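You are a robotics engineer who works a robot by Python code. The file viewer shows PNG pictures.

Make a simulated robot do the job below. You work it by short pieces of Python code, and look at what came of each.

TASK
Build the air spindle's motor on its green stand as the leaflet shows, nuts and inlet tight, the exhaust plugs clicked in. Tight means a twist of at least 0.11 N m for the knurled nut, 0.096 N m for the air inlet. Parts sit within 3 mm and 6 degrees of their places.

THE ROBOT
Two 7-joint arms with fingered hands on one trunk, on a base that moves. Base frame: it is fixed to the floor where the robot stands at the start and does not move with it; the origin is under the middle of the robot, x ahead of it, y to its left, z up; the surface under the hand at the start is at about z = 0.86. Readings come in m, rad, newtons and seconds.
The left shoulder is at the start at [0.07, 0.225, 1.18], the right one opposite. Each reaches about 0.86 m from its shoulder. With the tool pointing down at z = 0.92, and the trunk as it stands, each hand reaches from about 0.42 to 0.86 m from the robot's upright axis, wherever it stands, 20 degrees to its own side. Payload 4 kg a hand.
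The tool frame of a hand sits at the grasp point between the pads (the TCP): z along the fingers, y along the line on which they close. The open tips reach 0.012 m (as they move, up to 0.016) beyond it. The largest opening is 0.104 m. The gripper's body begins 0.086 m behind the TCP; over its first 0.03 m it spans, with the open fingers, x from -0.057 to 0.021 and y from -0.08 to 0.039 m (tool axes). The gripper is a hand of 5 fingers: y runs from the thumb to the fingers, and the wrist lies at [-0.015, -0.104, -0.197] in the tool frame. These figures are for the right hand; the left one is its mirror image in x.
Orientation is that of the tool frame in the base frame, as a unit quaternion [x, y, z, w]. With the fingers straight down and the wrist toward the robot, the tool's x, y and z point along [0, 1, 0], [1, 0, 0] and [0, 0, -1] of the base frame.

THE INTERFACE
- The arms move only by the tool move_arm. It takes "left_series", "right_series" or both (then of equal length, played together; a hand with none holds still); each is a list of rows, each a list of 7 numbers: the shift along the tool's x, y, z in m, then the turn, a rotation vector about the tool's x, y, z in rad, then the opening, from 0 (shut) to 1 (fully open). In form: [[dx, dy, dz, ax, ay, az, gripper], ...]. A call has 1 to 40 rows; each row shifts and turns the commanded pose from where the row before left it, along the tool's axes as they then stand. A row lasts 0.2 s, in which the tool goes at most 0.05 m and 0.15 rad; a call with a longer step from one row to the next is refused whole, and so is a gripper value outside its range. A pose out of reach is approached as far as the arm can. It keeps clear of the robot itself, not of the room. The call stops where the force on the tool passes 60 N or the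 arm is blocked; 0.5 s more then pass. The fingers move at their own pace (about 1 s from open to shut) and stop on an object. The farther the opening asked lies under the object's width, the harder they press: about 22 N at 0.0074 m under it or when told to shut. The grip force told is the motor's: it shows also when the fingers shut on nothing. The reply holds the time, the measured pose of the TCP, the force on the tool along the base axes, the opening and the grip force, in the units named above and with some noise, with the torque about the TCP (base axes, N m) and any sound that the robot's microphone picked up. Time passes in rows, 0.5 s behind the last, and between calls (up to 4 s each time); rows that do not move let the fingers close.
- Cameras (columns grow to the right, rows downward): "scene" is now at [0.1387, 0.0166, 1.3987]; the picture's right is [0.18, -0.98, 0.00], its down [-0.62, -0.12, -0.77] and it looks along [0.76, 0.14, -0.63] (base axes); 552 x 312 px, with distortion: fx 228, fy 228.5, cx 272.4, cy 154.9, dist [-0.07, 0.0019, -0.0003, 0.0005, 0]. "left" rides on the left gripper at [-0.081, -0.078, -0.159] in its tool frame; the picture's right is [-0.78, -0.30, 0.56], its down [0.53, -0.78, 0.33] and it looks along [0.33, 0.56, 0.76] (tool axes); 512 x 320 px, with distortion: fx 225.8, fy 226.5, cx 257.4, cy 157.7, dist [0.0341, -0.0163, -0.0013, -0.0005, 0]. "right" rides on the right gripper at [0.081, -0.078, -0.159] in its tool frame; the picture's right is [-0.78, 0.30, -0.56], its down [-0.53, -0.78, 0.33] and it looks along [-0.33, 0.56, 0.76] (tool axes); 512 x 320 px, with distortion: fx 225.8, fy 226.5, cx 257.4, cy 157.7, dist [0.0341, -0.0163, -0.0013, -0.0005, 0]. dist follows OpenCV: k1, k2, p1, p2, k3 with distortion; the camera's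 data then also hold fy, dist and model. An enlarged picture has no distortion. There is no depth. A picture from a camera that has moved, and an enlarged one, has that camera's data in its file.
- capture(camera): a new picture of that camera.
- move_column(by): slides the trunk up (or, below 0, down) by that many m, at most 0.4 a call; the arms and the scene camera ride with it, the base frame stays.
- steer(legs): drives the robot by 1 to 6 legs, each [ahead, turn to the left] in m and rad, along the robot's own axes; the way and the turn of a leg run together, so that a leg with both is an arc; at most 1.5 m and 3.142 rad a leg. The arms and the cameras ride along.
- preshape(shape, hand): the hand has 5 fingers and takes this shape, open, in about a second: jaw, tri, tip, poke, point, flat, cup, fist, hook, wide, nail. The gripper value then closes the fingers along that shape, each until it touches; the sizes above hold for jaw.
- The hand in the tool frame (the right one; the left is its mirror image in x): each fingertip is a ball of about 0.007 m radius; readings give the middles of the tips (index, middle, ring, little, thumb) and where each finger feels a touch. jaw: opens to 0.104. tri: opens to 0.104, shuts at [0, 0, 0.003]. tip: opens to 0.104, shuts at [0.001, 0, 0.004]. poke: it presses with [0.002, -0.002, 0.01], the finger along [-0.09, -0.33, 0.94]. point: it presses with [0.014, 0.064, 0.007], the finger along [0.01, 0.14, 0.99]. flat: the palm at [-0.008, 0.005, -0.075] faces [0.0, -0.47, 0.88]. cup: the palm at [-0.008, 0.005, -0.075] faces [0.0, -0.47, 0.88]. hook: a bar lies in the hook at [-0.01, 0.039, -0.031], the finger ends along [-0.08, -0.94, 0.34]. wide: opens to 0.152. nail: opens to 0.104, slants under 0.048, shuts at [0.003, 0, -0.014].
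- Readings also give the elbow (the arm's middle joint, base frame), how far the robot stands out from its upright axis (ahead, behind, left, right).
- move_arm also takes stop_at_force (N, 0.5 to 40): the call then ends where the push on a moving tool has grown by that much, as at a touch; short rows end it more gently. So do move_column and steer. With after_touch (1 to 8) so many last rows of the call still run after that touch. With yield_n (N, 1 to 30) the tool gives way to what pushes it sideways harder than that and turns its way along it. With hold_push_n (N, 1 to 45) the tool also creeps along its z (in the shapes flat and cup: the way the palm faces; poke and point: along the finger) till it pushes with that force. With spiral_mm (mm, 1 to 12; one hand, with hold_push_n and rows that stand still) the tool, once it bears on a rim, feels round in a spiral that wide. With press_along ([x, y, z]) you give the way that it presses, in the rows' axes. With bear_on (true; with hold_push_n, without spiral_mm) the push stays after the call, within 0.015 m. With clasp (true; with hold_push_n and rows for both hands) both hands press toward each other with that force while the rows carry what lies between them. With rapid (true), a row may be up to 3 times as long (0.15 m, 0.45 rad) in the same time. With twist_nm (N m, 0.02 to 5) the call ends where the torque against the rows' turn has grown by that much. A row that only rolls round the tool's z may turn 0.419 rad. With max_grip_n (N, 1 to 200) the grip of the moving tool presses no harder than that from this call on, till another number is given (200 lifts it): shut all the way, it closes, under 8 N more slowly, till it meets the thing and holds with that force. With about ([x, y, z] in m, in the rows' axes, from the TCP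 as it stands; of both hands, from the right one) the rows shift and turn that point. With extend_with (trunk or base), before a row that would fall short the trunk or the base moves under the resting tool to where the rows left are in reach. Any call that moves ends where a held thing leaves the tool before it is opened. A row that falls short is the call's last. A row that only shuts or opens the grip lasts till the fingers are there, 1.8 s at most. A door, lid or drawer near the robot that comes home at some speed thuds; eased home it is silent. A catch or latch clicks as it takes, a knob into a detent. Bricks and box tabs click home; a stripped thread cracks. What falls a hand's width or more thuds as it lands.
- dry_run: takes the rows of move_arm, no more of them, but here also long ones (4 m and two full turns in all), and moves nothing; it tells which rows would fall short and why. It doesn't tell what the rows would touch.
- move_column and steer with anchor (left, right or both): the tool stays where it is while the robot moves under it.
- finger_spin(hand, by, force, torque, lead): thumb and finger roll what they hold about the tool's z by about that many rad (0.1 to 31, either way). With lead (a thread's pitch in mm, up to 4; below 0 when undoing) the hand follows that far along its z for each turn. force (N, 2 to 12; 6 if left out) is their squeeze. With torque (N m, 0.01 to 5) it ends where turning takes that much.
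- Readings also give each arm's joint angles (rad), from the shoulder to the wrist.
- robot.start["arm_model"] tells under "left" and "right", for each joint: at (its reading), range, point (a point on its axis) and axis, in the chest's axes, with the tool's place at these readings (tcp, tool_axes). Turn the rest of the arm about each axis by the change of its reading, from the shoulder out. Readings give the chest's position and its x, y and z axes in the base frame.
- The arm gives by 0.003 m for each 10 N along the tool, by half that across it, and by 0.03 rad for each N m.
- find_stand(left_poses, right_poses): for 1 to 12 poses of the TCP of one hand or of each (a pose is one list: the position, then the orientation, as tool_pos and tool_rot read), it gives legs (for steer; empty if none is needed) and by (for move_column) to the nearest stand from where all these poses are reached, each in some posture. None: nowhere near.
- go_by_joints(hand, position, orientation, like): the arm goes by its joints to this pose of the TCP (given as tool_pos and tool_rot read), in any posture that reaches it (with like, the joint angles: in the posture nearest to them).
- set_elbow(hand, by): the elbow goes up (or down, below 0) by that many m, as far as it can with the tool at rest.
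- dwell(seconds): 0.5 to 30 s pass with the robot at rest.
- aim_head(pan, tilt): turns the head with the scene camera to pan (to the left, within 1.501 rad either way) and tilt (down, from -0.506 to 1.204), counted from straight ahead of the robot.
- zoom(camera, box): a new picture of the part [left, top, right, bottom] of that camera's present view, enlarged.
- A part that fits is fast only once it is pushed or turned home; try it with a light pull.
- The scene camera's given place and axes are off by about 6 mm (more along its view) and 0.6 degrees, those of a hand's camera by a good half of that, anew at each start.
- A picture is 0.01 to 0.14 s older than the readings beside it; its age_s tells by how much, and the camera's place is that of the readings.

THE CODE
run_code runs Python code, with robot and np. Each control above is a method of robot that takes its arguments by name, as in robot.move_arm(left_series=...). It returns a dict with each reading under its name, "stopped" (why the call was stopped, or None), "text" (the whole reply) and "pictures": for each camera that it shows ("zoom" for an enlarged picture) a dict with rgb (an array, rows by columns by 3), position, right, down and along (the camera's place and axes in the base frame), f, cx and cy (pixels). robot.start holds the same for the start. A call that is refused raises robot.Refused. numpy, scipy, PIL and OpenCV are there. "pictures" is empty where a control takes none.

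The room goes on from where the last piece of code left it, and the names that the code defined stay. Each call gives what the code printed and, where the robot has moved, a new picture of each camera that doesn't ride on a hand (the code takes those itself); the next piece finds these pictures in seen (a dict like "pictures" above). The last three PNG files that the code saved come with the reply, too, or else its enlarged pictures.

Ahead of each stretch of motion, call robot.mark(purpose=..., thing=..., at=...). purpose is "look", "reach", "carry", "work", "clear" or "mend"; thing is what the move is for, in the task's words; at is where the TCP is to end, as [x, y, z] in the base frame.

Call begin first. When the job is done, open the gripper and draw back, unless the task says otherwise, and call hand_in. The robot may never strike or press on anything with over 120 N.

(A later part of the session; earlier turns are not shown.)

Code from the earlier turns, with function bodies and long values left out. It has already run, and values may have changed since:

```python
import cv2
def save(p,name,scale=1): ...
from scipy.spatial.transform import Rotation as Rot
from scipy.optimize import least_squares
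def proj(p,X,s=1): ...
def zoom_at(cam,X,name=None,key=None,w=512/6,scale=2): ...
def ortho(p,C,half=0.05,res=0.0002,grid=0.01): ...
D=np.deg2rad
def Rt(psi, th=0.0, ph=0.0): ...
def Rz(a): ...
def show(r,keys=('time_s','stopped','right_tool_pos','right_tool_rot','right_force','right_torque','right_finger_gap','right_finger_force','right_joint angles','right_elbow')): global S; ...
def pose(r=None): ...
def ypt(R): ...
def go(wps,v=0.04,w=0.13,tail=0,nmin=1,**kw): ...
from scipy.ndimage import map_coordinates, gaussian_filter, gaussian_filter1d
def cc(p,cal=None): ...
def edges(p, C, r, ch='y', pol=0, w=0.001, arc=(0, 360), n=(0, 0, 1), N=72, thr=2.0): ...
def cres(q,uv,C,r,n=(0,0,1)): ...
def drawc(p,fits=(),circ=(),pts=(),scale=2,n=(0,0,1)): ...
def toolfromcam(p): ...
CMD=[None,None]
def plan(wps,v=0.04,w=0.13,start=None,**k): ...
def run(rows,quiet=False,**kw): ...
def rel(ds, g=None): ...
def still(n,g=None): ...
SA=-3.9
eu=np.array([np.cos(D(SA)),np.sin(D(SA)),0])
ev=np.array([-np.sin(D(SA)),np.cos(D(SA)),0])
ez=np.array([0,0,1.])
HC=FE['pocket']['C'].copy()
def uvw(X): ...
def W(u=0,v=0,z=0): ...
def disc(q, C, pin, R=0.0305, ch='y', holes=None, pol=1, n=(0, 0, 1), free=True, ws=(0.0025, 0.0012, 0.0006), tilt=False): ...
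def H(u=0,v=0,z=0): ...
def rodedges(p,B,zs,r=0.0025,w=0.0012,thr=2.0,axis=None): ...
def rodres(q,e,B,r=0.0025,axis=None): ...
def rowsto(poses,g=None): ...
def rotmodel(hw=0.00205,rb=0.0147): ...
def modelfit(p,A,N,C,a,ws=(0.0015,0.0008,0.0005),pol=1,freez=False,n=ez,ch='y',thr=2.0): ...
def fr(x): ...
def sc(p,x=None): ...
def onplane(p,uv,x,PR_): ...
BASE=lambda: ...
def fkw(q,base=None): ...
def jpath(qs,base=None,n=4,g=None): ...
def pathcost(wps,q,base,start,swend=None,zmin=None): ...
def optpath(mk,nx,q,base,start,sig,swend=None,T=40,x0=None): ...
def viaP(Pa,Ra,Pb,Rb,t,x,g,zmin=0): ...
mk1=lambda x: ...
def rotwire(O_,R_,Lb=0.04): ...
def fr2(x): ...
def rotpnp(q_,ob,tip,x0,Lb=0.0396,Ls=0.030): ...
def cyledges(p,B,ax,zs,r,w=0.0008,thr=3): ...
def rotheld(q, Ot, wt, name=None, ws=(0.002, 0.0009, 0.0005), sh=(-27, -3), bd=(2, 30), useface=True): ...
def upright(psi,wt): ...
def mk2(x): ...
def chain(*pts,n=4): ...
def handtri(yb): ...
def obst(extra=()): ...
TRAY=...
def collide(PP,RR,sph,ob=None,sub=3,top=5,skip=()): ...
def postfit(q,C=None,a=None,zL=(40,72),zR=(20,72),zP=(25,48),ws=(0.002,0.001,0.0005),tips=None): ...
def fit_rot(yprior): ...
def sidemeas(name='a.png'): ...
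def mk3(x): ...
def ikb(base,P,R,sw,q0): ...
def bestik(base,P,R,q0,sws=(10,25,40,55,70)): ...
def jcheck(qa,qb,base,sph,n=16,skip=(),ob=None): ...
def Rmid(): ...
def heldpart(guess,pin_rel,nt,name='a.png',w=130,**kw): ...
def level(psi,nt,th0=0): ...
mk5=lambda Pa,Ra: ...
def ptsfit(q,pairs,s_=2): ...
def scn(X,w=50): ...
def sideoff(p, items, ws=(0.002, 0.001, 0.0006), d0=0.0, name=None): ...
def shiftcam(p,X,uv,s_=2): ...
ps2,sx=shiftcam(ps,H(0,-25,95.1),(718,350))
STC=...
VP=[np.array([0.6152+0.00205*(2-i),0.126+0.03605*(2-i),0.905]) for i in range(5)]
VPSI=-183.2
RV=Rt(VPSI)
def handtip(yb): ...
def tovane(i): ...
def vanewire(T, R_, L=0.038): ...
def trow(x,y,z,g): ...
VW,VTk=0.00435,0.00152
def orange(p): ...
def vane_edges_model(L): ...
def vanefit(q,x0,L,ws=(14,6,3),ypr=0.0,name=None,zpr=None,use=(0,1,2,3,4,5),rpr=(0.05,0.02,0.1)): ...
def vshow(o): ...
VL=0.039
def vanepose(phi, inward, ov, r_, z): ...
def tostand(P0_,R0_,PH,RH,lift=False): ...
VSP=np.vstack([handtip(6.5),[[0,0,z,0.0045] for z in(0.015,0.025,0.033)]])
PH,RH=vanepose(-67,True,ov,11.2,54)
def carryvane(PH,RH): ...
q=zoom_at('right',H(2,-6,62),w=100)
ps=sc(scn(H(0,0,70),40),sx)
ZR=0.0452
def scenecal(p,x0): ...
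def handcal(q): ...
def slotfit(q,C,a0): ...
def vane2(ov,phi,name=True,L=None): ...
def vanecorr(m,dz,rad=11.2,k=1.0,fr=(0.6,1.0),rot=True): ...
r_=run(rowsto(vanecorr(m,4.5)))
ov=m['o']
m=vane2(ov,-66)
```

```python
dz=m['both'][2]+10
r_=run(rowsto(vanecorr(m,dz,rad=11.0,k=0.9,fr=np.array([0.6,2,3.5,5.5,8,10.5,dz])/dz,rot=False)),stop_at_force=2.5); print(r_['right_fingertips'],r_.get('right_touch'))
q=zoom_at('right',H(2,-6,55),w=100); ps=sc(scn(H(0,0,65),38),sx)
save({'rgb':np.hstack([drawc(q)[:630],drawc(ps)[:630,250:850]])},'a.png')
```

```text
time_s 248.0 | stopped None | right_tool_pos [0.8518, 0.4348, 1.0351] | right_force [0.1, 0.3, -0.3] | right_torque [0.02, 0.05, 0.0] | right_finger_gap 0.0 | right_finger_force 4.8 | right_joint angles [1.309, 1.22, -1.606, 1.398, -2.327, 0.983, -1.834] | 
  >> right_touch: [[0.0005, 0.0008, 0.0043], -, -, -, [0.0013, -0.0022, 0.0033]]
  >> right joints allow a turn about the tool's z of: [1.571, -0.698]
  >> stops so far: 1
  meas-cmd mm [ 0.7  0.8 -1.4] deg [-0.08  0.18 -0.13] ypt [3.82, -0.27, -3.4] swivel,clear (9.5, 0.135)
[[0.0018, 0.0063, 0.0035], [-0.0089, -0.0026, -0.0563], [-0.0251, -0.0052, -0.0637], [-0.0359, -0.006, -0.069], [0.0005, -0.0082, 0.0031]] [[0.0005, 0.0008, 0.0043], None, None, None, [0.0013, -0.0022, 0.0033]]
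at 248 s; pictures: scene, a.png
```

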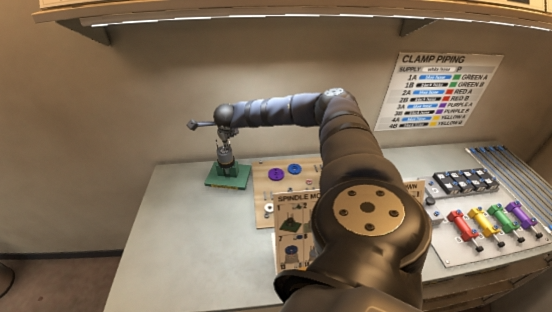

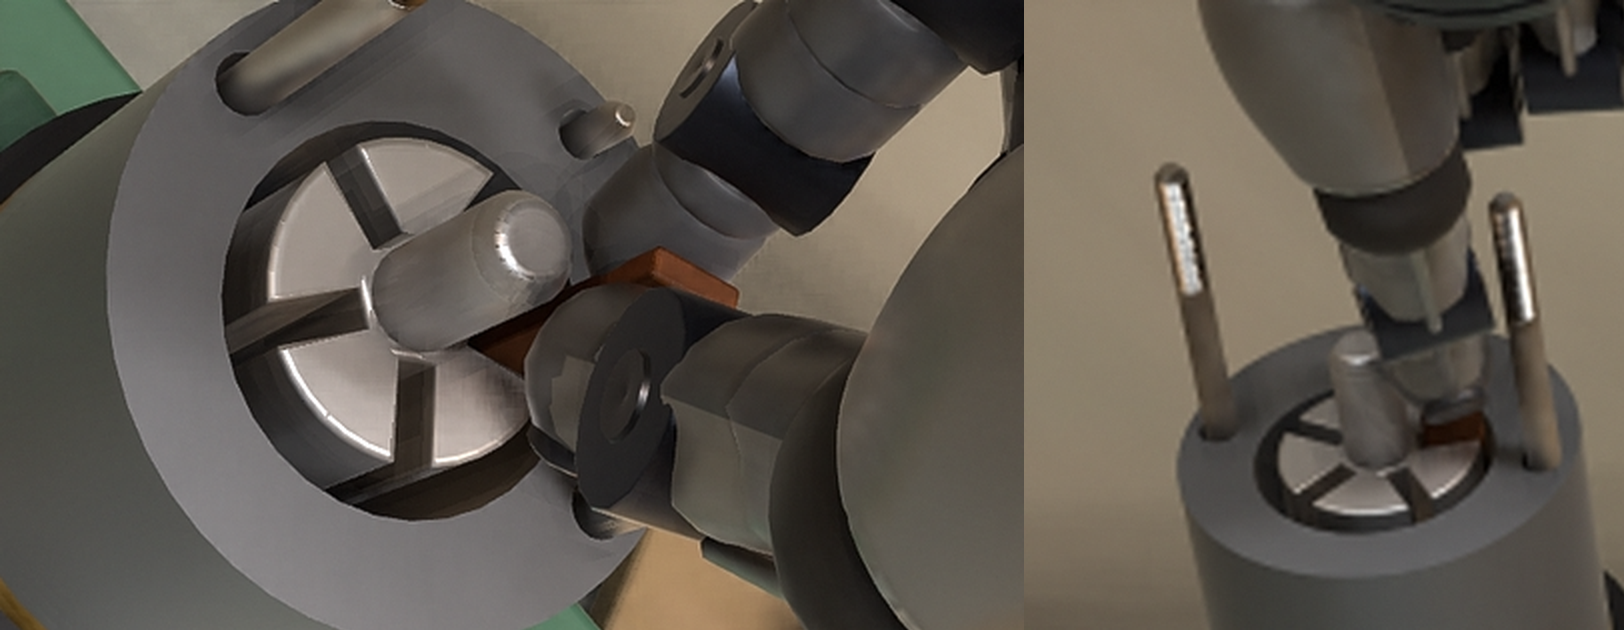

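```python
def releasevane(i):
    robot.mark(purpose='clear',thing='vane %d'%(i+1),at=[float(x) for x in np.r_[CMD[0][:2],HC[2]+0.113]])
    dz=HC[2]+0.113-CMD[0][2]
    r=run(still(1,0.010)+rel([[0,0,dz*f_] for f_ in(0.2,0.45,0.35)],0.010))
    q=zoom_at('right',H(0,0,52),w=85.4); fs=handcal(q); ps=sc(scn(H(0,0,60),38),sx)
    save({'rgb':np.hstack([drawc(q)[:630],drawc(ps)[:630,250:850]])},'a.png'); return q,fs
q,fs=releasevane(0); fr_=slotfit(q,fs['C'],5); print(fr_['a']-fs['pin'],fr_['n'])
```

```text
time_s 250.1 | stopped None | right_tool_pos [0.8509, 0.4353, 1.0767] | right_force [0.0, -0.2, -0.1] | right_torque [-0.03, 0.02, -0.01] | right_finger_gap 0.0074 | right_finger_force 0.0 | right_joint angles [1.372, 1.25, -1.567, 1.438, -2.285, 1.063, -1.902] | 
  >> right joints allow a turn about the tool's z of: [1.571, -0.698]
  >> stops so far: 1
  meas-cmd mm [-0.2  1.3 -0.3] deg [-0.08  0.18 -0.13] ypt [3.82, -0.27, -3.4] swivel,clear (5.9, 0.145)
4.950309715031365 62
at 250 s; pictures: scene, a.png
```

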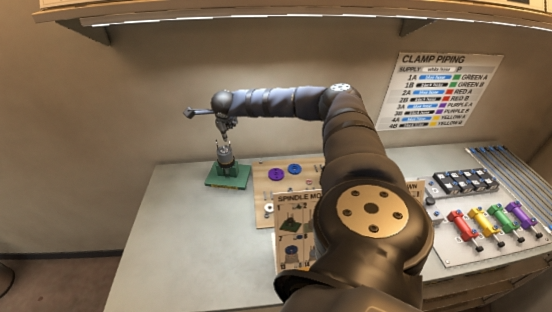

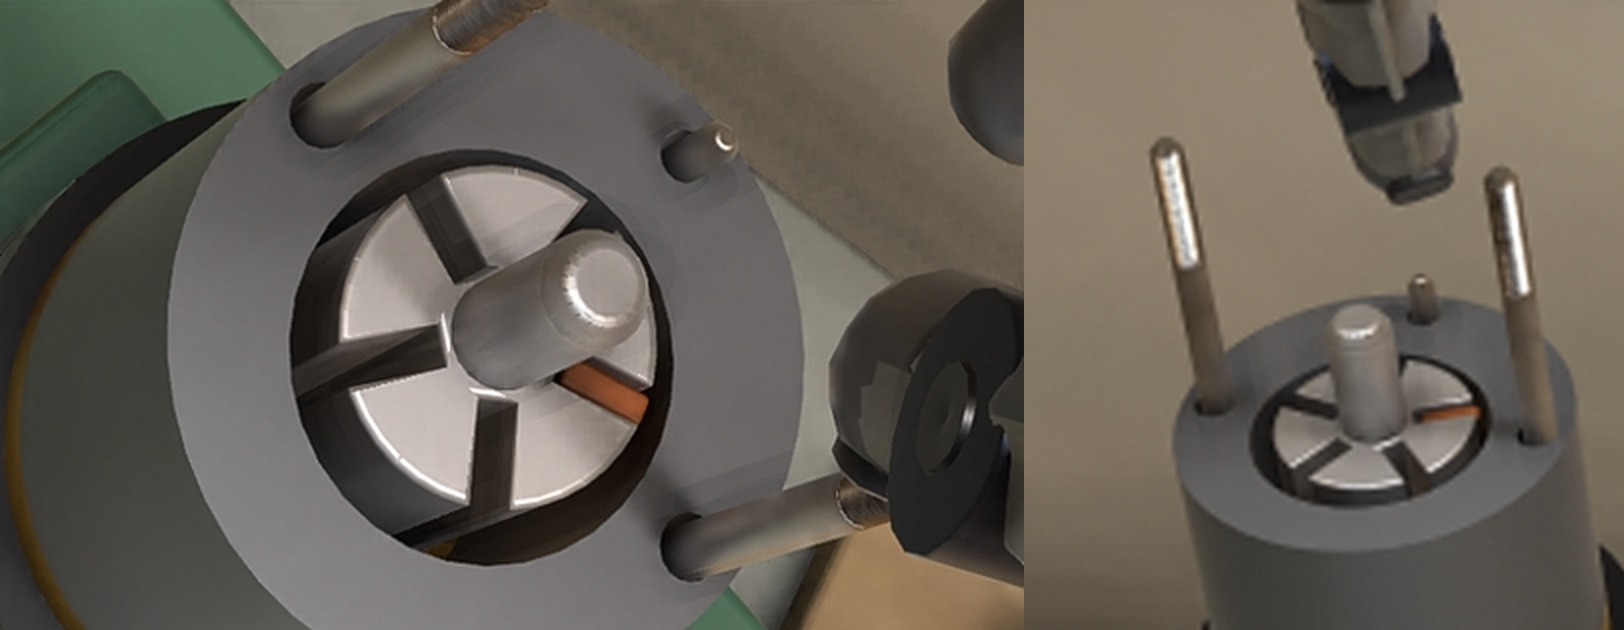

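```python
for i in range(5): VP[i]=np.array([0.6152+0.00205*(2-i)+0.0002,0.126+0.03605*(2-i)-0.0008,0.9062])
def reachvane(i):
    robot.mark(purpose='reach',thing='vane %d'%(i+1),at=[float(x) for x in VP[i]])
    psi=ypt(CMD[1])[0]; Pp=VP[i]+[0,0,0.020]
    w=[(CMD[0]+W(-48,-4,6),Rt(psi-14,0,1),0.016),(np.array([0.735,0.5*(VP[i][1]+0.42),1.04]),Rt(-97,0,9),0.016),(VP[i]+[0.022,0.02,0.068],Rt(VPSI+20,0,4),0.016),(Pp,RV,0.016)]
    inf=pathcost(w,np.array(S['right_joint angles']),BASE(),(CMD[0].copy(),CMD[1].copy()))[1]; rows,PP,RR=plan(w); cl=collide(PP,RR,handtip(15),top=2); print(inf,cl)
    assert inf['mg']>0.08 and inf['clr']>0.05 and inf['err']<0.002 and inf['elb']<0.01 and cl[0][1]>4
    return go(w,tail=1)
def seevane(i):
    q=zoom_at('right',VP[i]-[0,0,0.006],w=85.4); Pq,Rq=toolfromcam(q); t=Rq.T@(VP[i]-Pq); r0=Rot.from_matrix(Rq.T@RV).as_rotvec()
    best=None
    for dx,dy in((0,0),(1,0),(-1,0),(0,1),(0,-1)):
        o=vanefit(q,np.r_[t+[dx*1e-3,dy*1e-3,0],r0],0.016,zpr=t[2],use=(0,4,5),rpr=(0.01,0.01,0.03))
        if best is None or sum(o['cnt'])>sum(best['cnt']): best=o
    o=vanefit(q,best['x'],0.016,zpr=t[2],use=(0,4,5),rpr=(0.01,0.01,0.03),name='a.png'); print('expected',(t*1e3).round(2),end=' '); vshow(o); return o['x'][:3]*1e3
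r_=reachvane(1); tv=seevane(1)
```

```text
{'n': 27, 'mg': np.float64(0.22), 'elb': np.float64(-0.049), 'clr': np.float64(0.098), 'err': np.float64(0.0), 'wall': np.float64(0.047), 'sw': 39, 'q': array([ 0.94,  1.57, -1.74,  1.36, -0.99,  1.36,  0.45])} [('v2', np.float64(12.0), 27, [1.0, 15.0, 4.0]), ('rodR', np.float64(14.9), 1, [0.0, -16.0, 3.0])]
time_s 256.0 | stopped None | right_tool_pos [0.6188, 0.1616, 0.9247] | right_force [-0.7, -0.6, -0.1] | right_torque [0.0, 0.01, 0.02] | right_finger_gap 0.012 | right_finger_force 0.1 | right_joint angles [0.824, 1.548, -1.618, 1.337, -0.991, 1.363, 0.447] | 
  >> right joints allow a turn about the tool's z of: [3.491, -2.618]
  >> stops so far: 1
  meas-cmd mm [ 1.4  0.3 -1.5] deg [-0.08  0.08  0.2 ] ypt [177.0, 0.08, -0.08] swivel,clear (38.6, 0.104)
expected [-1.23  0.34 19.71] top [-1.53  1.03 19.71] rot [ 0. -0. -0.] edge -0.74 tip [-1.53  1.03 35.71] [24, 10, 3] 0.07
at 256 s; pictures: scene, a.png
```

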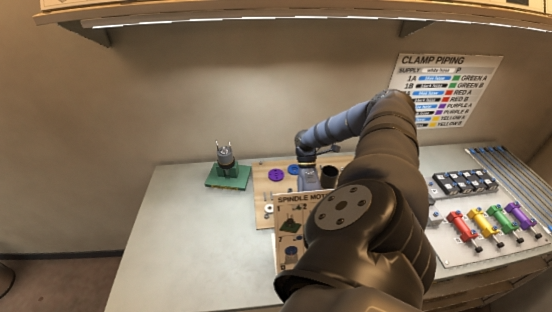

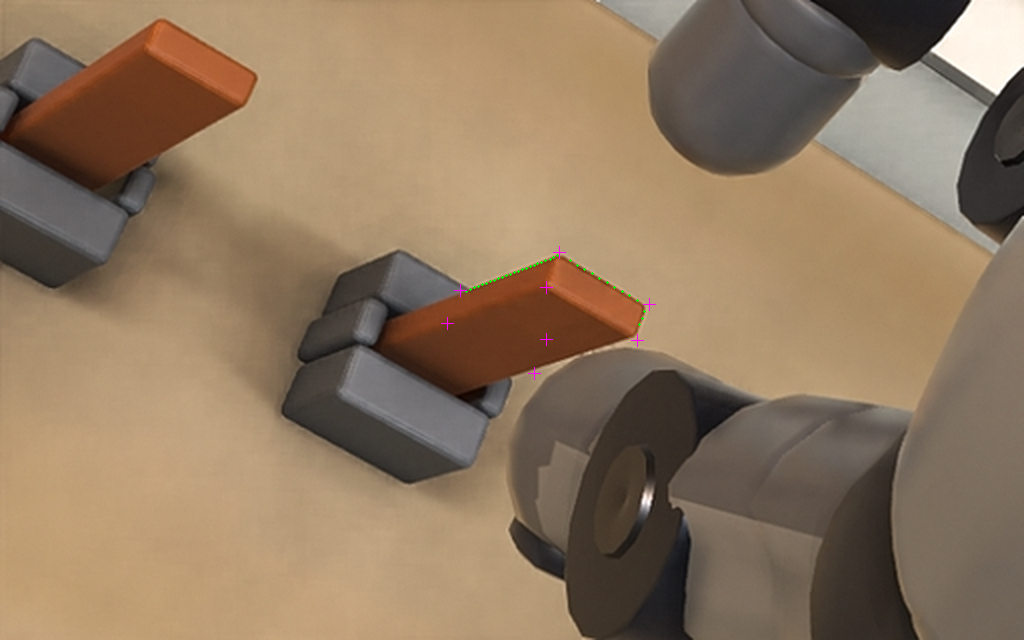

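```python
def gripvane(i,tv,xv=1.0,at=None):
    dx,dy,dz=0.75*(tv[0]-xv),0.75*(tv[1]-0.4),tv[2]+2.4
    r=run([trow(dx*0.6,dy*0.6,dz*0.4,16),trow(dx*0.4,dy*0.4,dz*0.42,16),trow(0,0,dz*0.18,16)]+still(1,0.0)+still(1,0.0),max_grip_n=5); print(r.get('right_touch'))
    assert r.get('right_touch') and r['right_touch'][0] and r['right_touch'][4]
    robot.mark(purpose='carry',thing='vane %d'%(i+1),at=[float(x) for x in at])
    r=run(rel([[0,0,z] for z in(0.004,0.009,0.012)],0.0)); print(r.get('right_touch')); TRAY.pop('v%d'%(i+1),None)
    P,R=pose(); q=zoom_at('right',P+R@np.array([0,0,0.014]),w=85.4); best=None
    for rx in(0.03,-0.03,0.09):
        o=vanefit(q,[xv*1e-3,0.0005,-0.0026,rx,0,0],VL,ypr=0.0003)
        if best is None or sum(o['cnt'])>sum(best['cnt']): best=o
    o=vanefit(q,best['x'],VL,ypr=0.0003,name='a.png'); vshow(o); return o
ov=gripvane(1,tv,1.2,H(-3.4,10.5,72))
```

```text
time_s 258.0 | stopped None | right_tool_pos [0.6179, 0.1631, 0.9044] | right_force [0.4, -0.2, 0.2] | right_torque [-0.04, 0.04, 0.03] | right_finger_gap 0.0 | right_finger_force 5.2 | right_joint angles [0.792, 1.497, -1.632, 1.288, -0.974, 1.326, 0.422] | 
  >> right_mean force: [-0.15, -0.26, -0.09]
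  >> right_touch: [[0.0014, 0.0015, 0.0046], -, -, -, [0.0004, -0.0007, 0.002]]
  >> right joints allow a turn about the tool's z of: [2.269, -2.618]
  >> stops so far: 1
  meas-cmd mm [ 0.4 -0.3  0.8] deg [-0.05  0.05  0.13] ypt [177.0, 0.08, -0.08] swivel,clear (40.7, 0.094)
[[0.0014, 0.0015, 0.0046], None, None, None, [0.0004, -0.0007, 0.002]]
time_s 259.0 | stopped None | right_tool_pos [0.6177, 0.1615, 0.9302] | right_force [0.2, 0.0, -0.2] | right_torque [0.02, -0.02, 0.03] | right_finger_gap 0.0 | right_finger_force 5.1 | right_joint angles [0.819, 1.559, -1.6, 1.353, -0.997, 1.368, 0.456] | 
  >> right_touch: [[0.0008, 0.0012, 0.0045], -, -, -, [-0.0008, -0.0015, 0.0036]]
  >> right joints allow a turn about the tool's z of: [3.491, -2.618]
  >> stops so far: 1
  meas-cmd mm [ 0.2 -1.9  1.6] deg [-0.05  0.05  0.21] ypt [177.08, 0.08, -0.08] swivel,clear (38.0, 0.106)
[[0.0008, 0.0012, 0.0045], None, None, None, [-0.0008, -0.0015, 0.0036]]
top [ 1.61  0.76 -4.06] rot [ 3.5 -0.4 -5. ] edge -1.44 tip [ 1.23 -1.62 34.87] [24, 5, 10, 4, 10, 3] 0.16
at 259 s; pictures: scene, a.png
```

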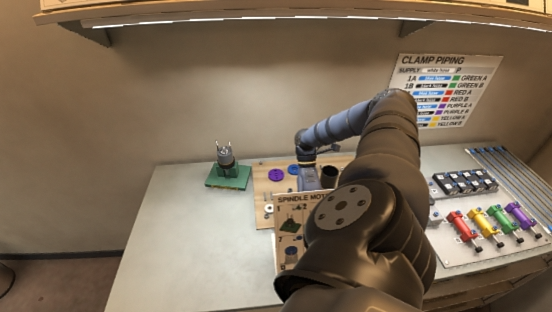

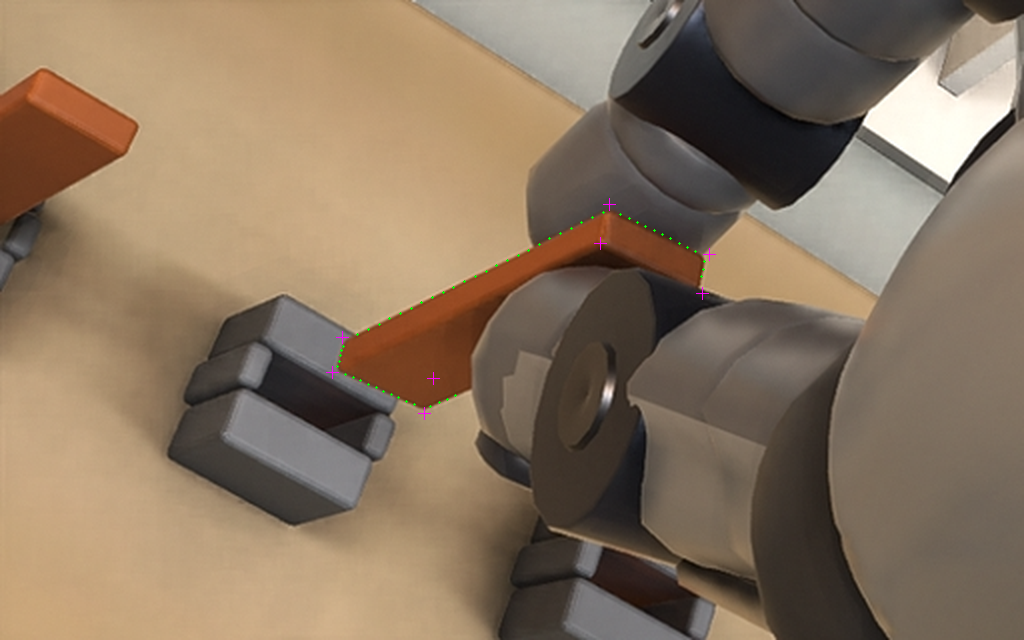

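```python
def tostand(P0_,R0_,PH,RH,lift=False):
    psiH=ypt(RH)[0]; top=PH.copy(); top[2]=HC[2]+0.113; v_=uvw(PH-HC)[1]*1e3
    return [(P0_+[0.018,0.018,0.05],Rt(-162,0,4),0),(np.array([0.735,0.5*(P0_[1]+0.42),1.045]),Rt(-97,0,8),0),(H(-52,v_-8,124),Rt(psiH-15,0,2),0),(top+W(-6,0,3),RH,0),(PH,RH,0)]
PH,RH=vanepose(77,False,ov,11.2,53); PH+=W(-0.35,0.5); print(ypt(RH))
w3=tostand(CMD[0],CMD[1],PH,RH); rows,PP,RR=plan(w3[:4]); print(collide(PP,RR,VSP,top=3),collide([w3[3][0]-W(-6,0,3),PH-ez*0.018],[RH,RH],handtip(6.5),sub=20,top=2))
r_=carryvane(PH,RH); m=vane2(ov,77)
```

```text
(np.float64(-35.59), np.float64(0.56), np.float64(-3.5))
[('rodL', np.float64(8.5), 22, [0.0, 0.0, 33.0]), ('table', np.float64(26.7), 1, [0.0, 0.0, 33.0]), ('rodR', np.float64(27.9), 22, [0.0, 0.0, 33.0])] [('rodR', np.float64(-0.5), 1, [-27.0, 17.0, -29.0]), ('rodL', np.float64(4.3), 1, [0.0, -10.0, -2.0])]
time_s 264.4 | stopped None | right_tool_pos [0.8549, 0.4533, 1.0529] | right_force [0.2, 0.7, -0.8] | right_torque [0.0, 0.0, -0.04] | right_finger_gap 0.0 | right_finger_force 4.7 | right_joint angles [1.323, 0.953, -1.513, 1.14, -2.34, 1.491, -1.356] | 
  >> right_touch: [[0.0015, 0.0029, 0.0044], -, -, -, [0.0008, -0.001, 0.0037]]
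  >> right joints allow a turn about the tool's z of: [0.698, -1.396]
  >> stops so far: 1
  meas-cmd mm [ 0.2 -0.   1. ] deg [-0.03  0.28 -0.02] ypt [-35.6, 0.37, -3.28] swivel,clear (2.8, 0.126)
slot 77.3 (n 62) rotor off [0.   0.55] | rad,tan,gap: hand [ 9.94 -0.75  7.6 ] both [ 9.38 -1.27  6.38] yaw -1.3 lean [ 0.3 -0.4] | t 1.4 [-0.07, nan, -0.03] 16 e 0.42 [56, 31, 32, 2, 47] [8, 4, 10, 3, 10, 3]
at 264 s; pictures: scene, a.png
```

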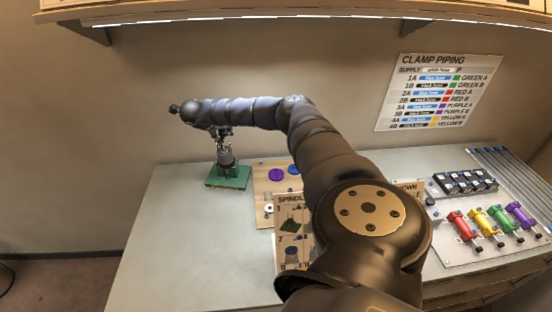

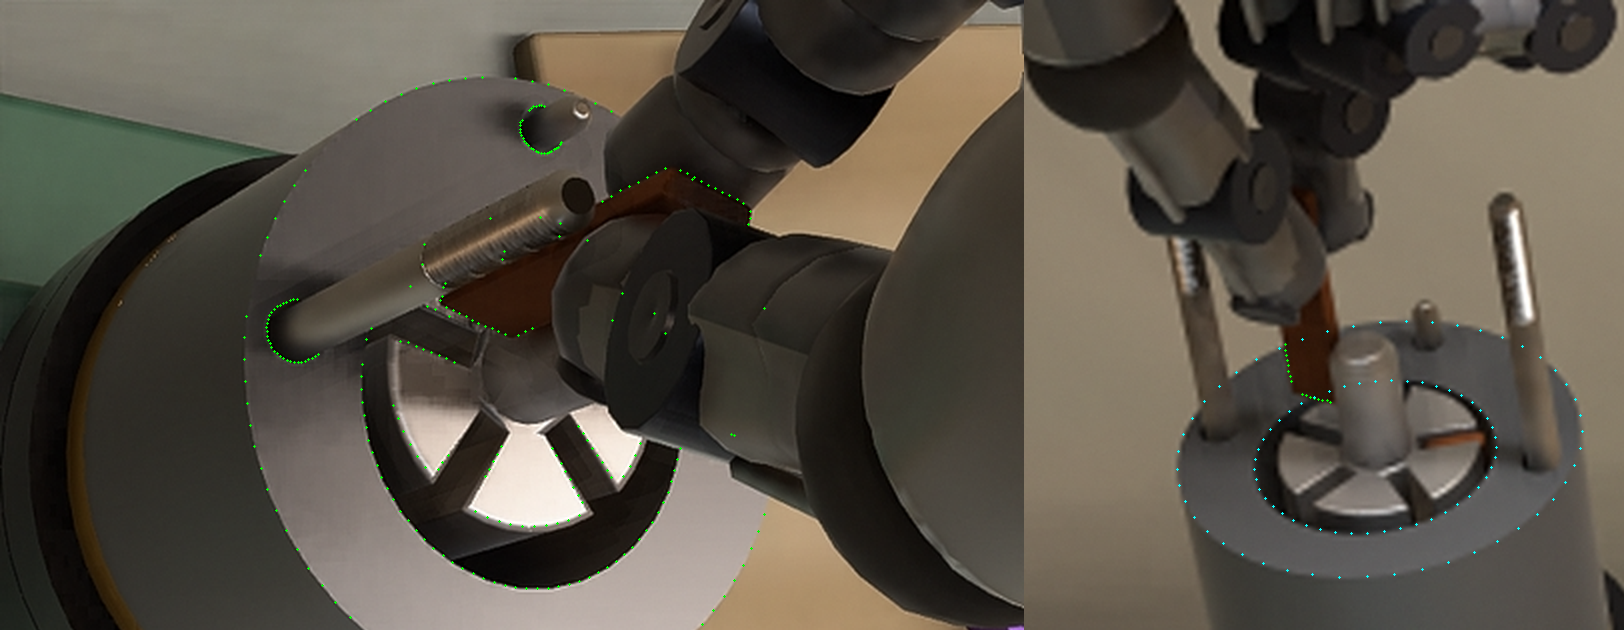

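```python
r_=run(rowsto(vanecorr(m,4.0,k=0.7)))
ov=m['o']; m=vane2(ov,77)
```

```text
time_s 265.1 | stopped None | right_tool_pos [0.8552, 0.4551, 1.0484] | right_force [0.4, 0.4, 0.1] | right_torque [0.02, 0.01, 0.01] | right_finger_gap 0.0 | right_finger_force 5.6 | right_joint angles [1.314, 0.956, -1.52, 1.155, -2.358, 1.473, -1.349] | 
  >> right_touch: [[0.0009, 0.0026, 0.0036], -, -, -, [0.001, -0.001, 0.0037]]
  >> right joints allow a turn about the tool's z of: [0.698, -1.396]
  >> stops so far: 1
  meas-cmd mm [0.9 0.3 0.2] deg [-0.08 -0.07 -0.04] ypt [-34.33, 0.78, -3.91] swivel,clear (3.3, 0.125)
slot 77.4 (n 59) rotor off [-0.02  0.54] | rad,tan,gap: hand [11.64 -1.39  4.9 ] both [11.97 -1.05  5.65] yaw -3.9 lean [-0.5  3.7] | t -0.9 [nan, -0.06, -0.01] 15 e 0.50 [51, 32, 31, 0, 44] [5, 3, 0, 0, 0, 0]
at 265 s; pictures: scene, a.png
```

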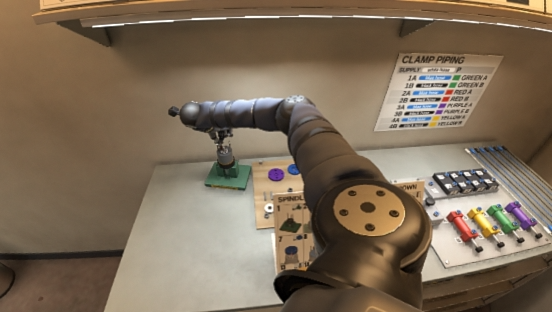

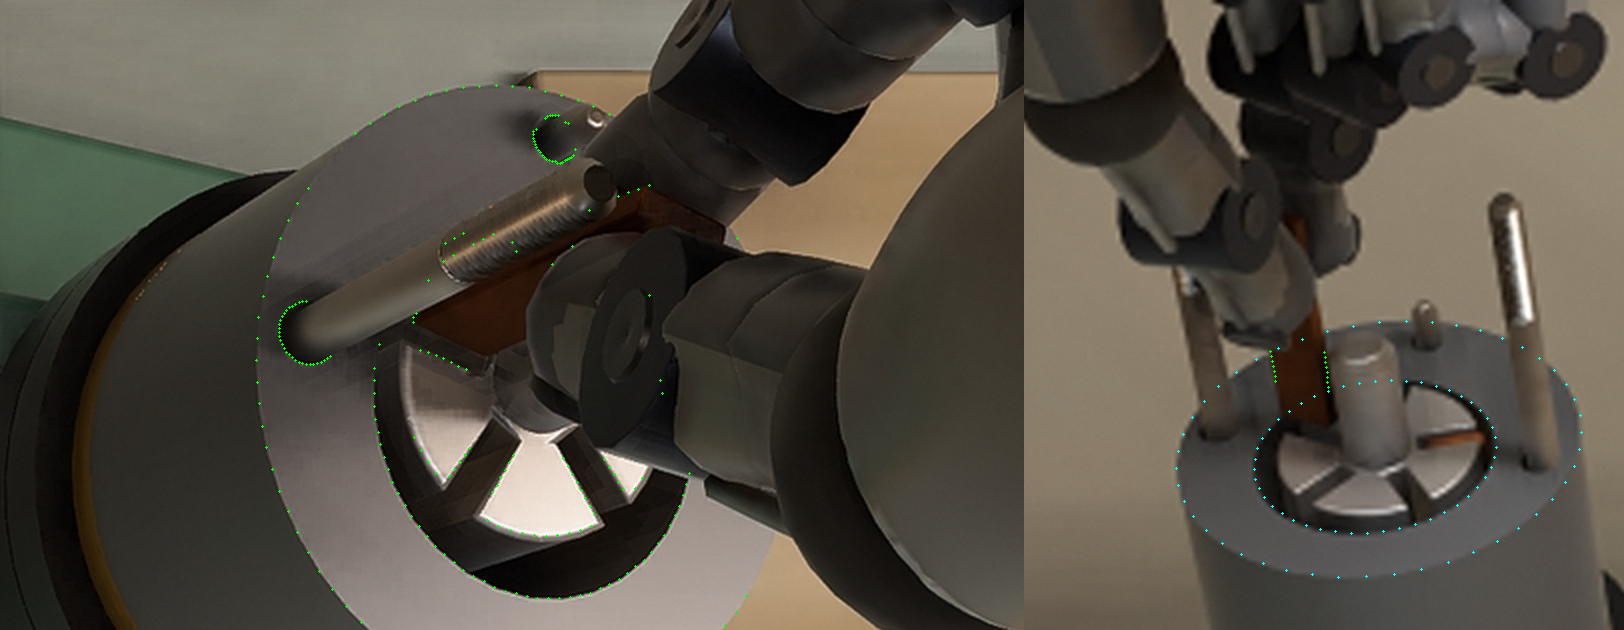

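```python
def vane3(tip_tool,Rv,phi):
    Xt=H(11*np.cos(D(phi)),11*np.sin(D(phi)),52)
    q=zoom_at('right',(Xt+H(0,0,55))/2,w=85.4); fs=handcal(q); fr_=slotfit(q,fs['C'],phi); Pq,Rq=toolfromcam(q); sh=HC-fs['C']
    tip=Pq+Rq@tip_tool+sh; Rw=Rq@Rv
    a=fr_['a']-fs['pin']; a=a+72*np.round((phi-a)/72); er=W(np.cos(D(a)),np.sin(D(a)))*1e3; et=np.cross(ez,er); RC=fr_['C']+sh; wx=Rw[:,0]*np.sign(Rw[:,0]@er)
    out=dict(both=np.array([(tip-RC)@er,(tip-RC)@et,tip[2]-HC[2]-ZR])*1e3,phi=a,er=er,et=et,yaw=np.rad2deg(np.arctan2(wx@et,wx@er)),up=-Rw[:,2],tip_tool=tip_tool,RC=RC,Rv=Rv)
    print('slot %.1f (n %d)'%(a,fr_['n']),'rotor off',(uvw(RC-HC)[:2]*1e3).round(2),'rad,tan,gap',out['both'].round(2),'yaw %.1f'%out['yaw'],fs['cnt'])
    cs=[tip+Rw@np.array([sx_*(VW-0.0002),sy_*(VTk-0.0001),-z]) for z in(0,VL) for sx_,sy_ in((1,1),(1,-1),(-1,-1),(-1,1))]
    sl=[RC+er*r_+et*t_ for r_ in(0.006,0.0147) for t_ in(-0.0019,0.0019)]
    p=scn(H(0,0,62),30); xs,e=scenecal(p,sx); ps=sc(p,xs)
    def dr(p,off):
        im=np.clip((drawc(p,scale=3)/255.)**0.6*255,0,255).astype(np.uint8)
        for X,col in [(c,(0,255,0)) for c in cs]+[(c,(0,255,255)) for c in sl]: cv2.circle(im,tuple(int(round(v)) for v in proj(cc(p),X-off,3)),2,col,-1)
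        c=proj(cc(p),tip+ez*0.012-off,3).astype(int); c=np.clip(c,[400,330],[im.shape[1]-400,im.shape[0]-330]); return im[c[1]-330:c[1]+330,c[0]-400:c[0]+400]
    save({'rgb':np.hstack([dr(q,sh),dr(ps,0*sh)])},'a.png'); return out
tipk=ov['tip']+(lambda r:r/np.linalg.norm(r))(ov['tip']-np.array([0.081,-0.078,-0.159]))*0.0014; Rvk=ov['R']
m=vane3(tipk,Rvk,77)
```

```text
slot 77.5 (n 56) rotor off [-0.01  0.55] rad,tan,gap [11.13 -0.21  2.43] yaw -0.3 [37, 27, 30, 2, 38]
at 265 s; pictures: a.png
```

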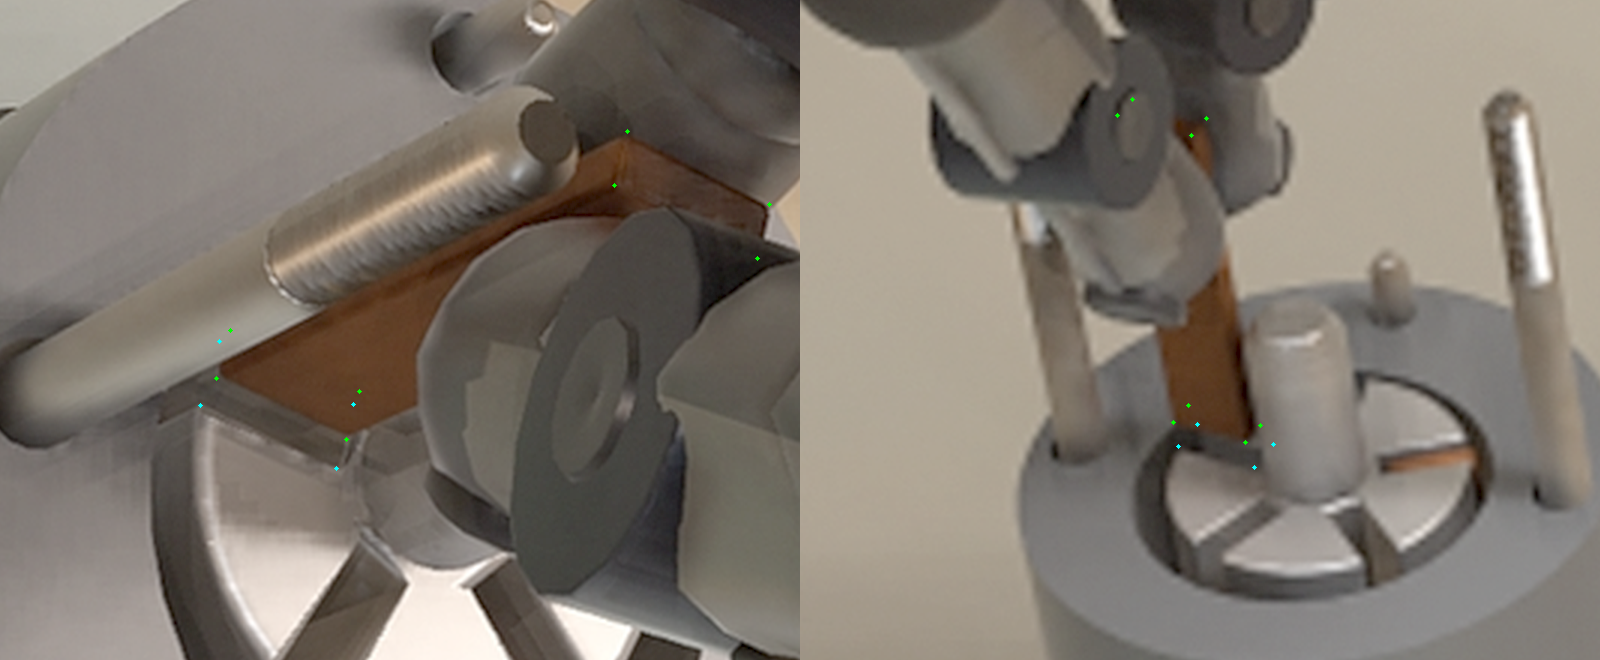

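```python
def feedvane(m,d=9.0):
    dz=m['both'][2]+d
    r=run(rowsto(vanecorr(m,dz,rad=11.1,k=0.9,fr=np.array([0.6,2,3.5,5.5,8,dz-1.5,dz])/dz,rot=False)),stop_at_force=2.5); print(r.get('right_touch')); return r
r_=feedvane(m); m2=vane3(tipk,Rvk,77)
```

```text
time_s 266.9 | stopped None | right_tool_pos [0.8546, 0.4543, 1.0387] | right_force [0.8, 0.6, 0.5] | right_torque [-0.01, 0.02, -0.03] | right_finger_gap 0.0 | right_finger_force 5.7 | right_joint angles [1.297, 0.948, -1.524, 1.145, -2.361, 1.456, -1.339] | 
  >> right_touch: [[0.0016, 0.0024, 0.004], -, -, -, [0.0004, -0.0012, 0.0041]]
  >> right joints allow a turn about the tool's z of: [0.698, -1.396]
  >> stops so far: 1
  meas-cmd mm [ 0.4 -0.6  1.9] deg [-0.07 -0.07 -0.25] ypt [-34.54, 0.79, -3.91] swivel,clear (3.8, 0.121)
[[0.0016, 0.0024, 0.004], None, None, None, [0.0004, -0.0012, 0.0041]]
slot 78.1 (n 42) rotor off [0.03 0.56] rad,tan,gap [10.78  0.13 -7.88] yaw -0.9 [33, 19, 32, 0, 35]
at 267 s; pictures: scene, a.png
```

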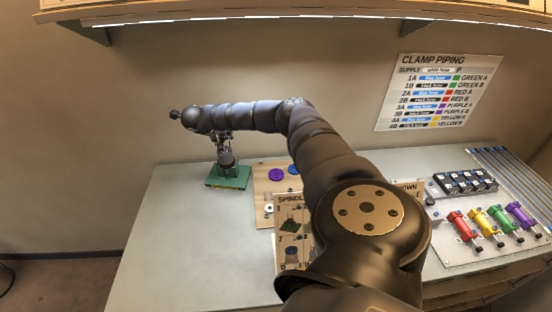

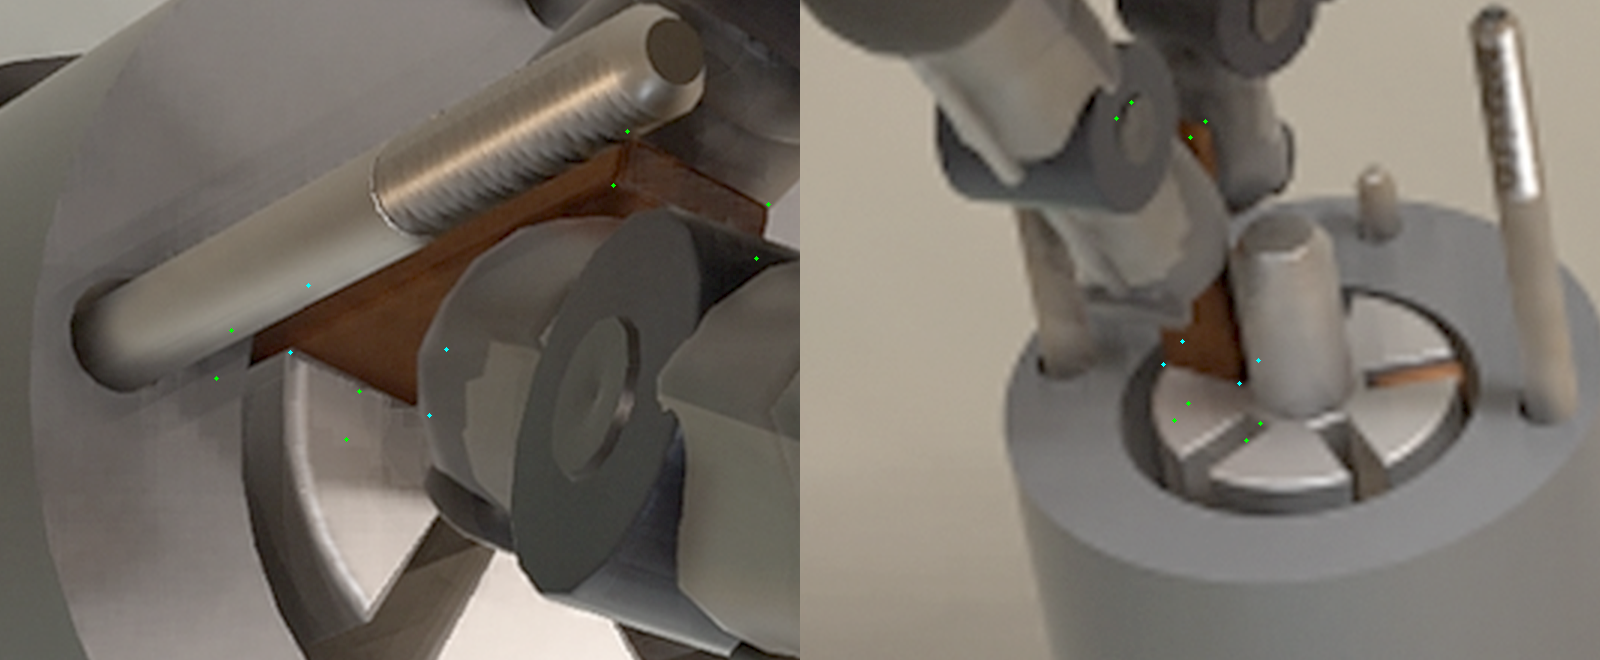

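```python
def crank(m,da,lead=1.6,dz=3.0,n=6):
    P,R=CMD; A=P+R@m['tip_tool']-(m['both'][0]*m['er']+m['both'][1]*m['et'])*1e-3; poses=[]
    for t in np.linspace(0,1,n+1)[1:]:
        Q=Rz(D(da*t)); poses.append((A+Q@(P-A+np.sign(da)*m['et']*lead*1e-3*min(1,2*t))-ez*dz*1e-3*t,Q@R))
    r=run(rowsto(poses),stop_at_force=4); print(r['right_fingertips'],r.get('right_touch')); return r
robot.mark(purpose='work',thing='rotor',at=[float(x) for x in H(-3.5,11,70)])
r_=crank(m2,30.5); m3=vane3(tipk,Rvk,106)
```

```text
time_s 268.5 | stopped None | right_tool_pos [0.8483, 0.4563, 1.0362] | right_force [0.4, -0.2, 0.3] | right_torque [-0.04, 0.0, -0.05] | right_finger_gap 0.0 | right_finger_force 4.6 | right_joint angles [1.267, 1.141, -1.546, 1.374, -2.391, 1.103, -1.676] | 
  >> right_touch: [[0.0014, 0.0013, 0.0044], -, -, -, [-0.0002, -0.0011, 0.0031]]
  >> right joints allow a turn about the tool's z of: [1.396, -0.873]
  >> stops so far: 1
  meas-cmd mm [0.7 1.  2.4] deg [-0.11 -0.29 -0.3 ] ypt [-4.08, 0.71, -4.11] swivel,clear (7.1, 0.129)
[[0.001, 0.0074, 0.0039], [-0.0093, -0.0027, -0.0576], [-0.0242, -0.0049, -0.0641], [-0.0371, -0.0062, -0.0695], [0.0013, -0.0063, 0.0023]] [[0.0014, 0.0013, 0.0044], None, None, None, [-0.0002, -0.0011, 0.0031]]
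slot 95.2 (n 22) rotor off [-0.88  0.34] rad,tan,gap [ 10.15   3.3  -11.41] yaw 12.4 [59, 1, 30, 0, 29]
at 268 s; pictures: scene, a.png
```

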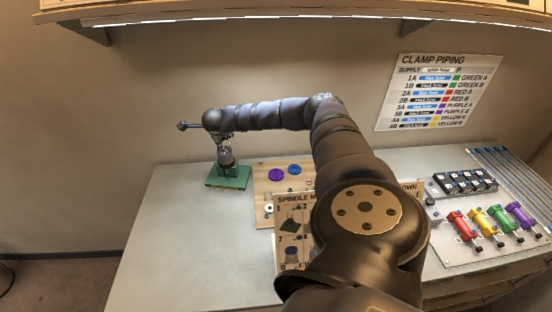

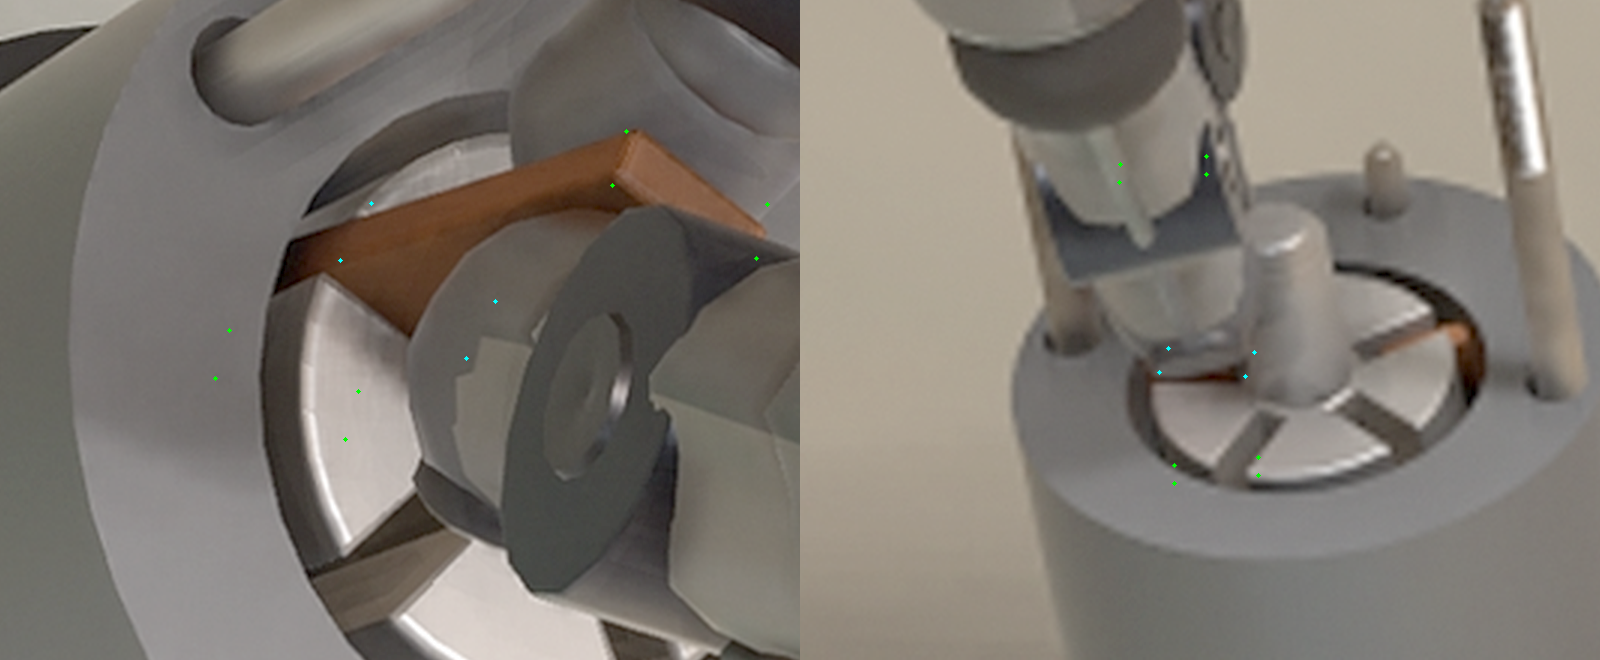

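```python
def slotscene(a0,name='a.png'):
    p=scn(H(0,0,55),30); xs,e=scenecal(p,sx); ps=sc(p,xs); A_,N_=rotmodel(0.0020,0.0146); best=None
    for da in range(-24,25,6):
        f=modelfit(ps,A_,N_,H(-0.2,0.5,45.2),SA+a0+da,ws=(0.0015,0.001,0.0007),thr=1.5)
        if best is None or f['n']>best['n']: best=f
    print('scene slot %.1f'%(best['a']-SA),best['n'],round(best['rms'],2),(uvw(best['C']-HC)*1e3).round(2))
    if name: save({'rgb':ortho(ps,H(0,0,45.2),half=0.025,res=0.00008,grid=0)},name)
    return best['a']-SA
a_=slotscene(96)
q=zoom_at('right',H(0,5,65),w=130); save(q,'b.png',2)
```

```text
scene slot 89.6 45 0.46 [-0.78  0.78 45.2 ]
at 268 s; pictures: a.png, b.png
```

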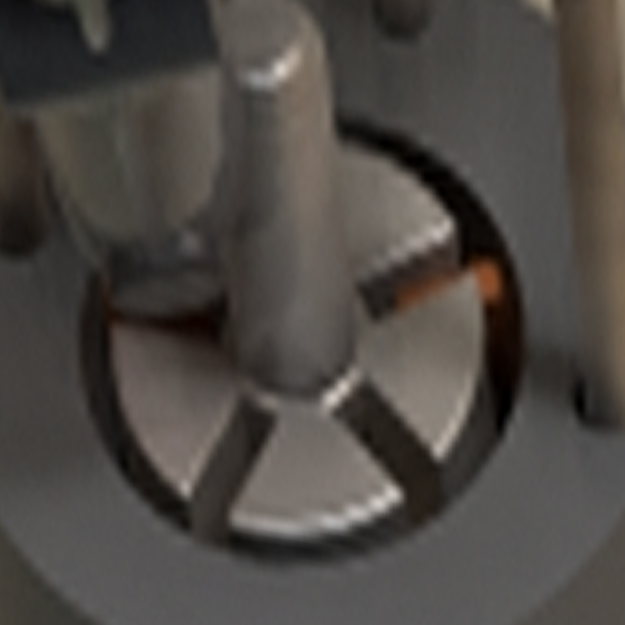

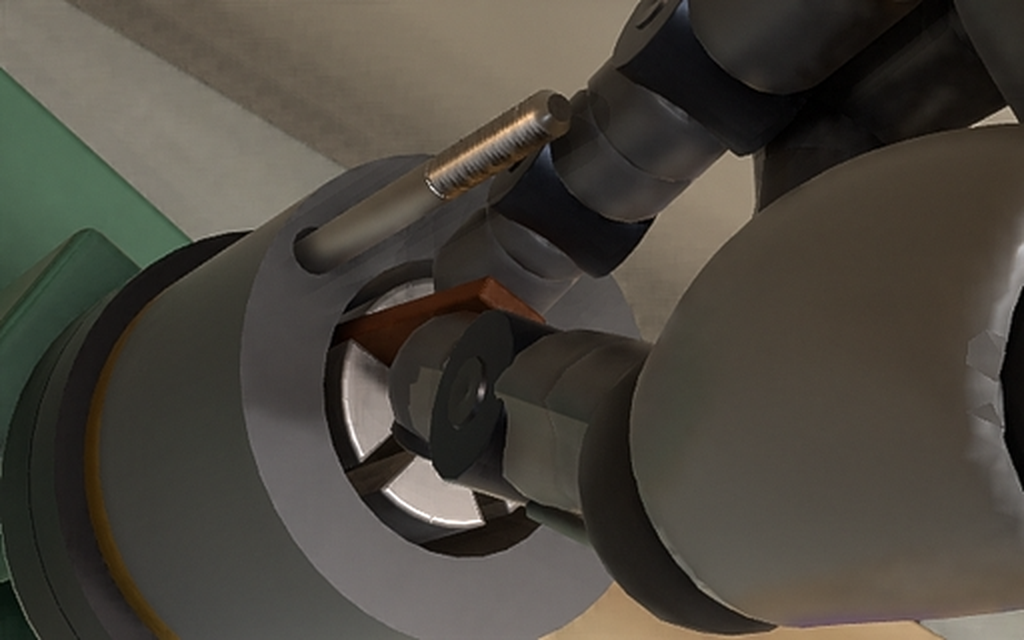

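```python
def topview(name='a.png',w=130,a=None):
    q=zoom_at('right',H(0,0,52),w=w); fs=disc(q,HC,SA,holes=STC[:1]+STC[2:3]+STC[4:],ws=(0.003,0.0015,0.0007,0.0005)); print(fs['C'],fs['pin'],fs['cnt'])
    n=700; res=0.00007; g=(np.arange(n)-(n-1)/2)*res
    X=fs['C']+ez*ZR+(-g[:,None,None])*eu+(-g[None,:,None])*ev; uv=proj(cc(q),X.reshape(-1,3)).astype(np.float32).reshape(n,n,2)
    im=cv2.remap(np.asarray(q['rgb']).astype(np.uint8),uv[...,0],uv[...,1],cv2.INTER_CUBIC); im=np.clip((im/255.)**0.7*255,0,255).astype(np.uint8)
    px=lambda r_,a_:(int(round(349.5-r_*np.sin(D(a_))/res)),int(round(349.5-r_*np.cos(D(a_))/res)))
    for a_ in range(0,360,10):
        cv2.line(im,px(0.0155,a_),px(0.0168 if a_%30 else 0.018,a_),(0,255,0),1)
        if a_%30==0: cv2.putText(im,str(a_),px(0.0205,a_),0,0.45,(255,255,0),1)
    cv2.drawMarker(im,(350,350),(255,0,0),cv2.MARKER_CROSS,12,1)
    save({'rgb':im},name); return q,fs
q,fs=topview()
```

```text
[0.8498 0.4455 0.964 ] -17.663256973956177 [60, 32, 60]
at 268 s; pictures: a.png
```

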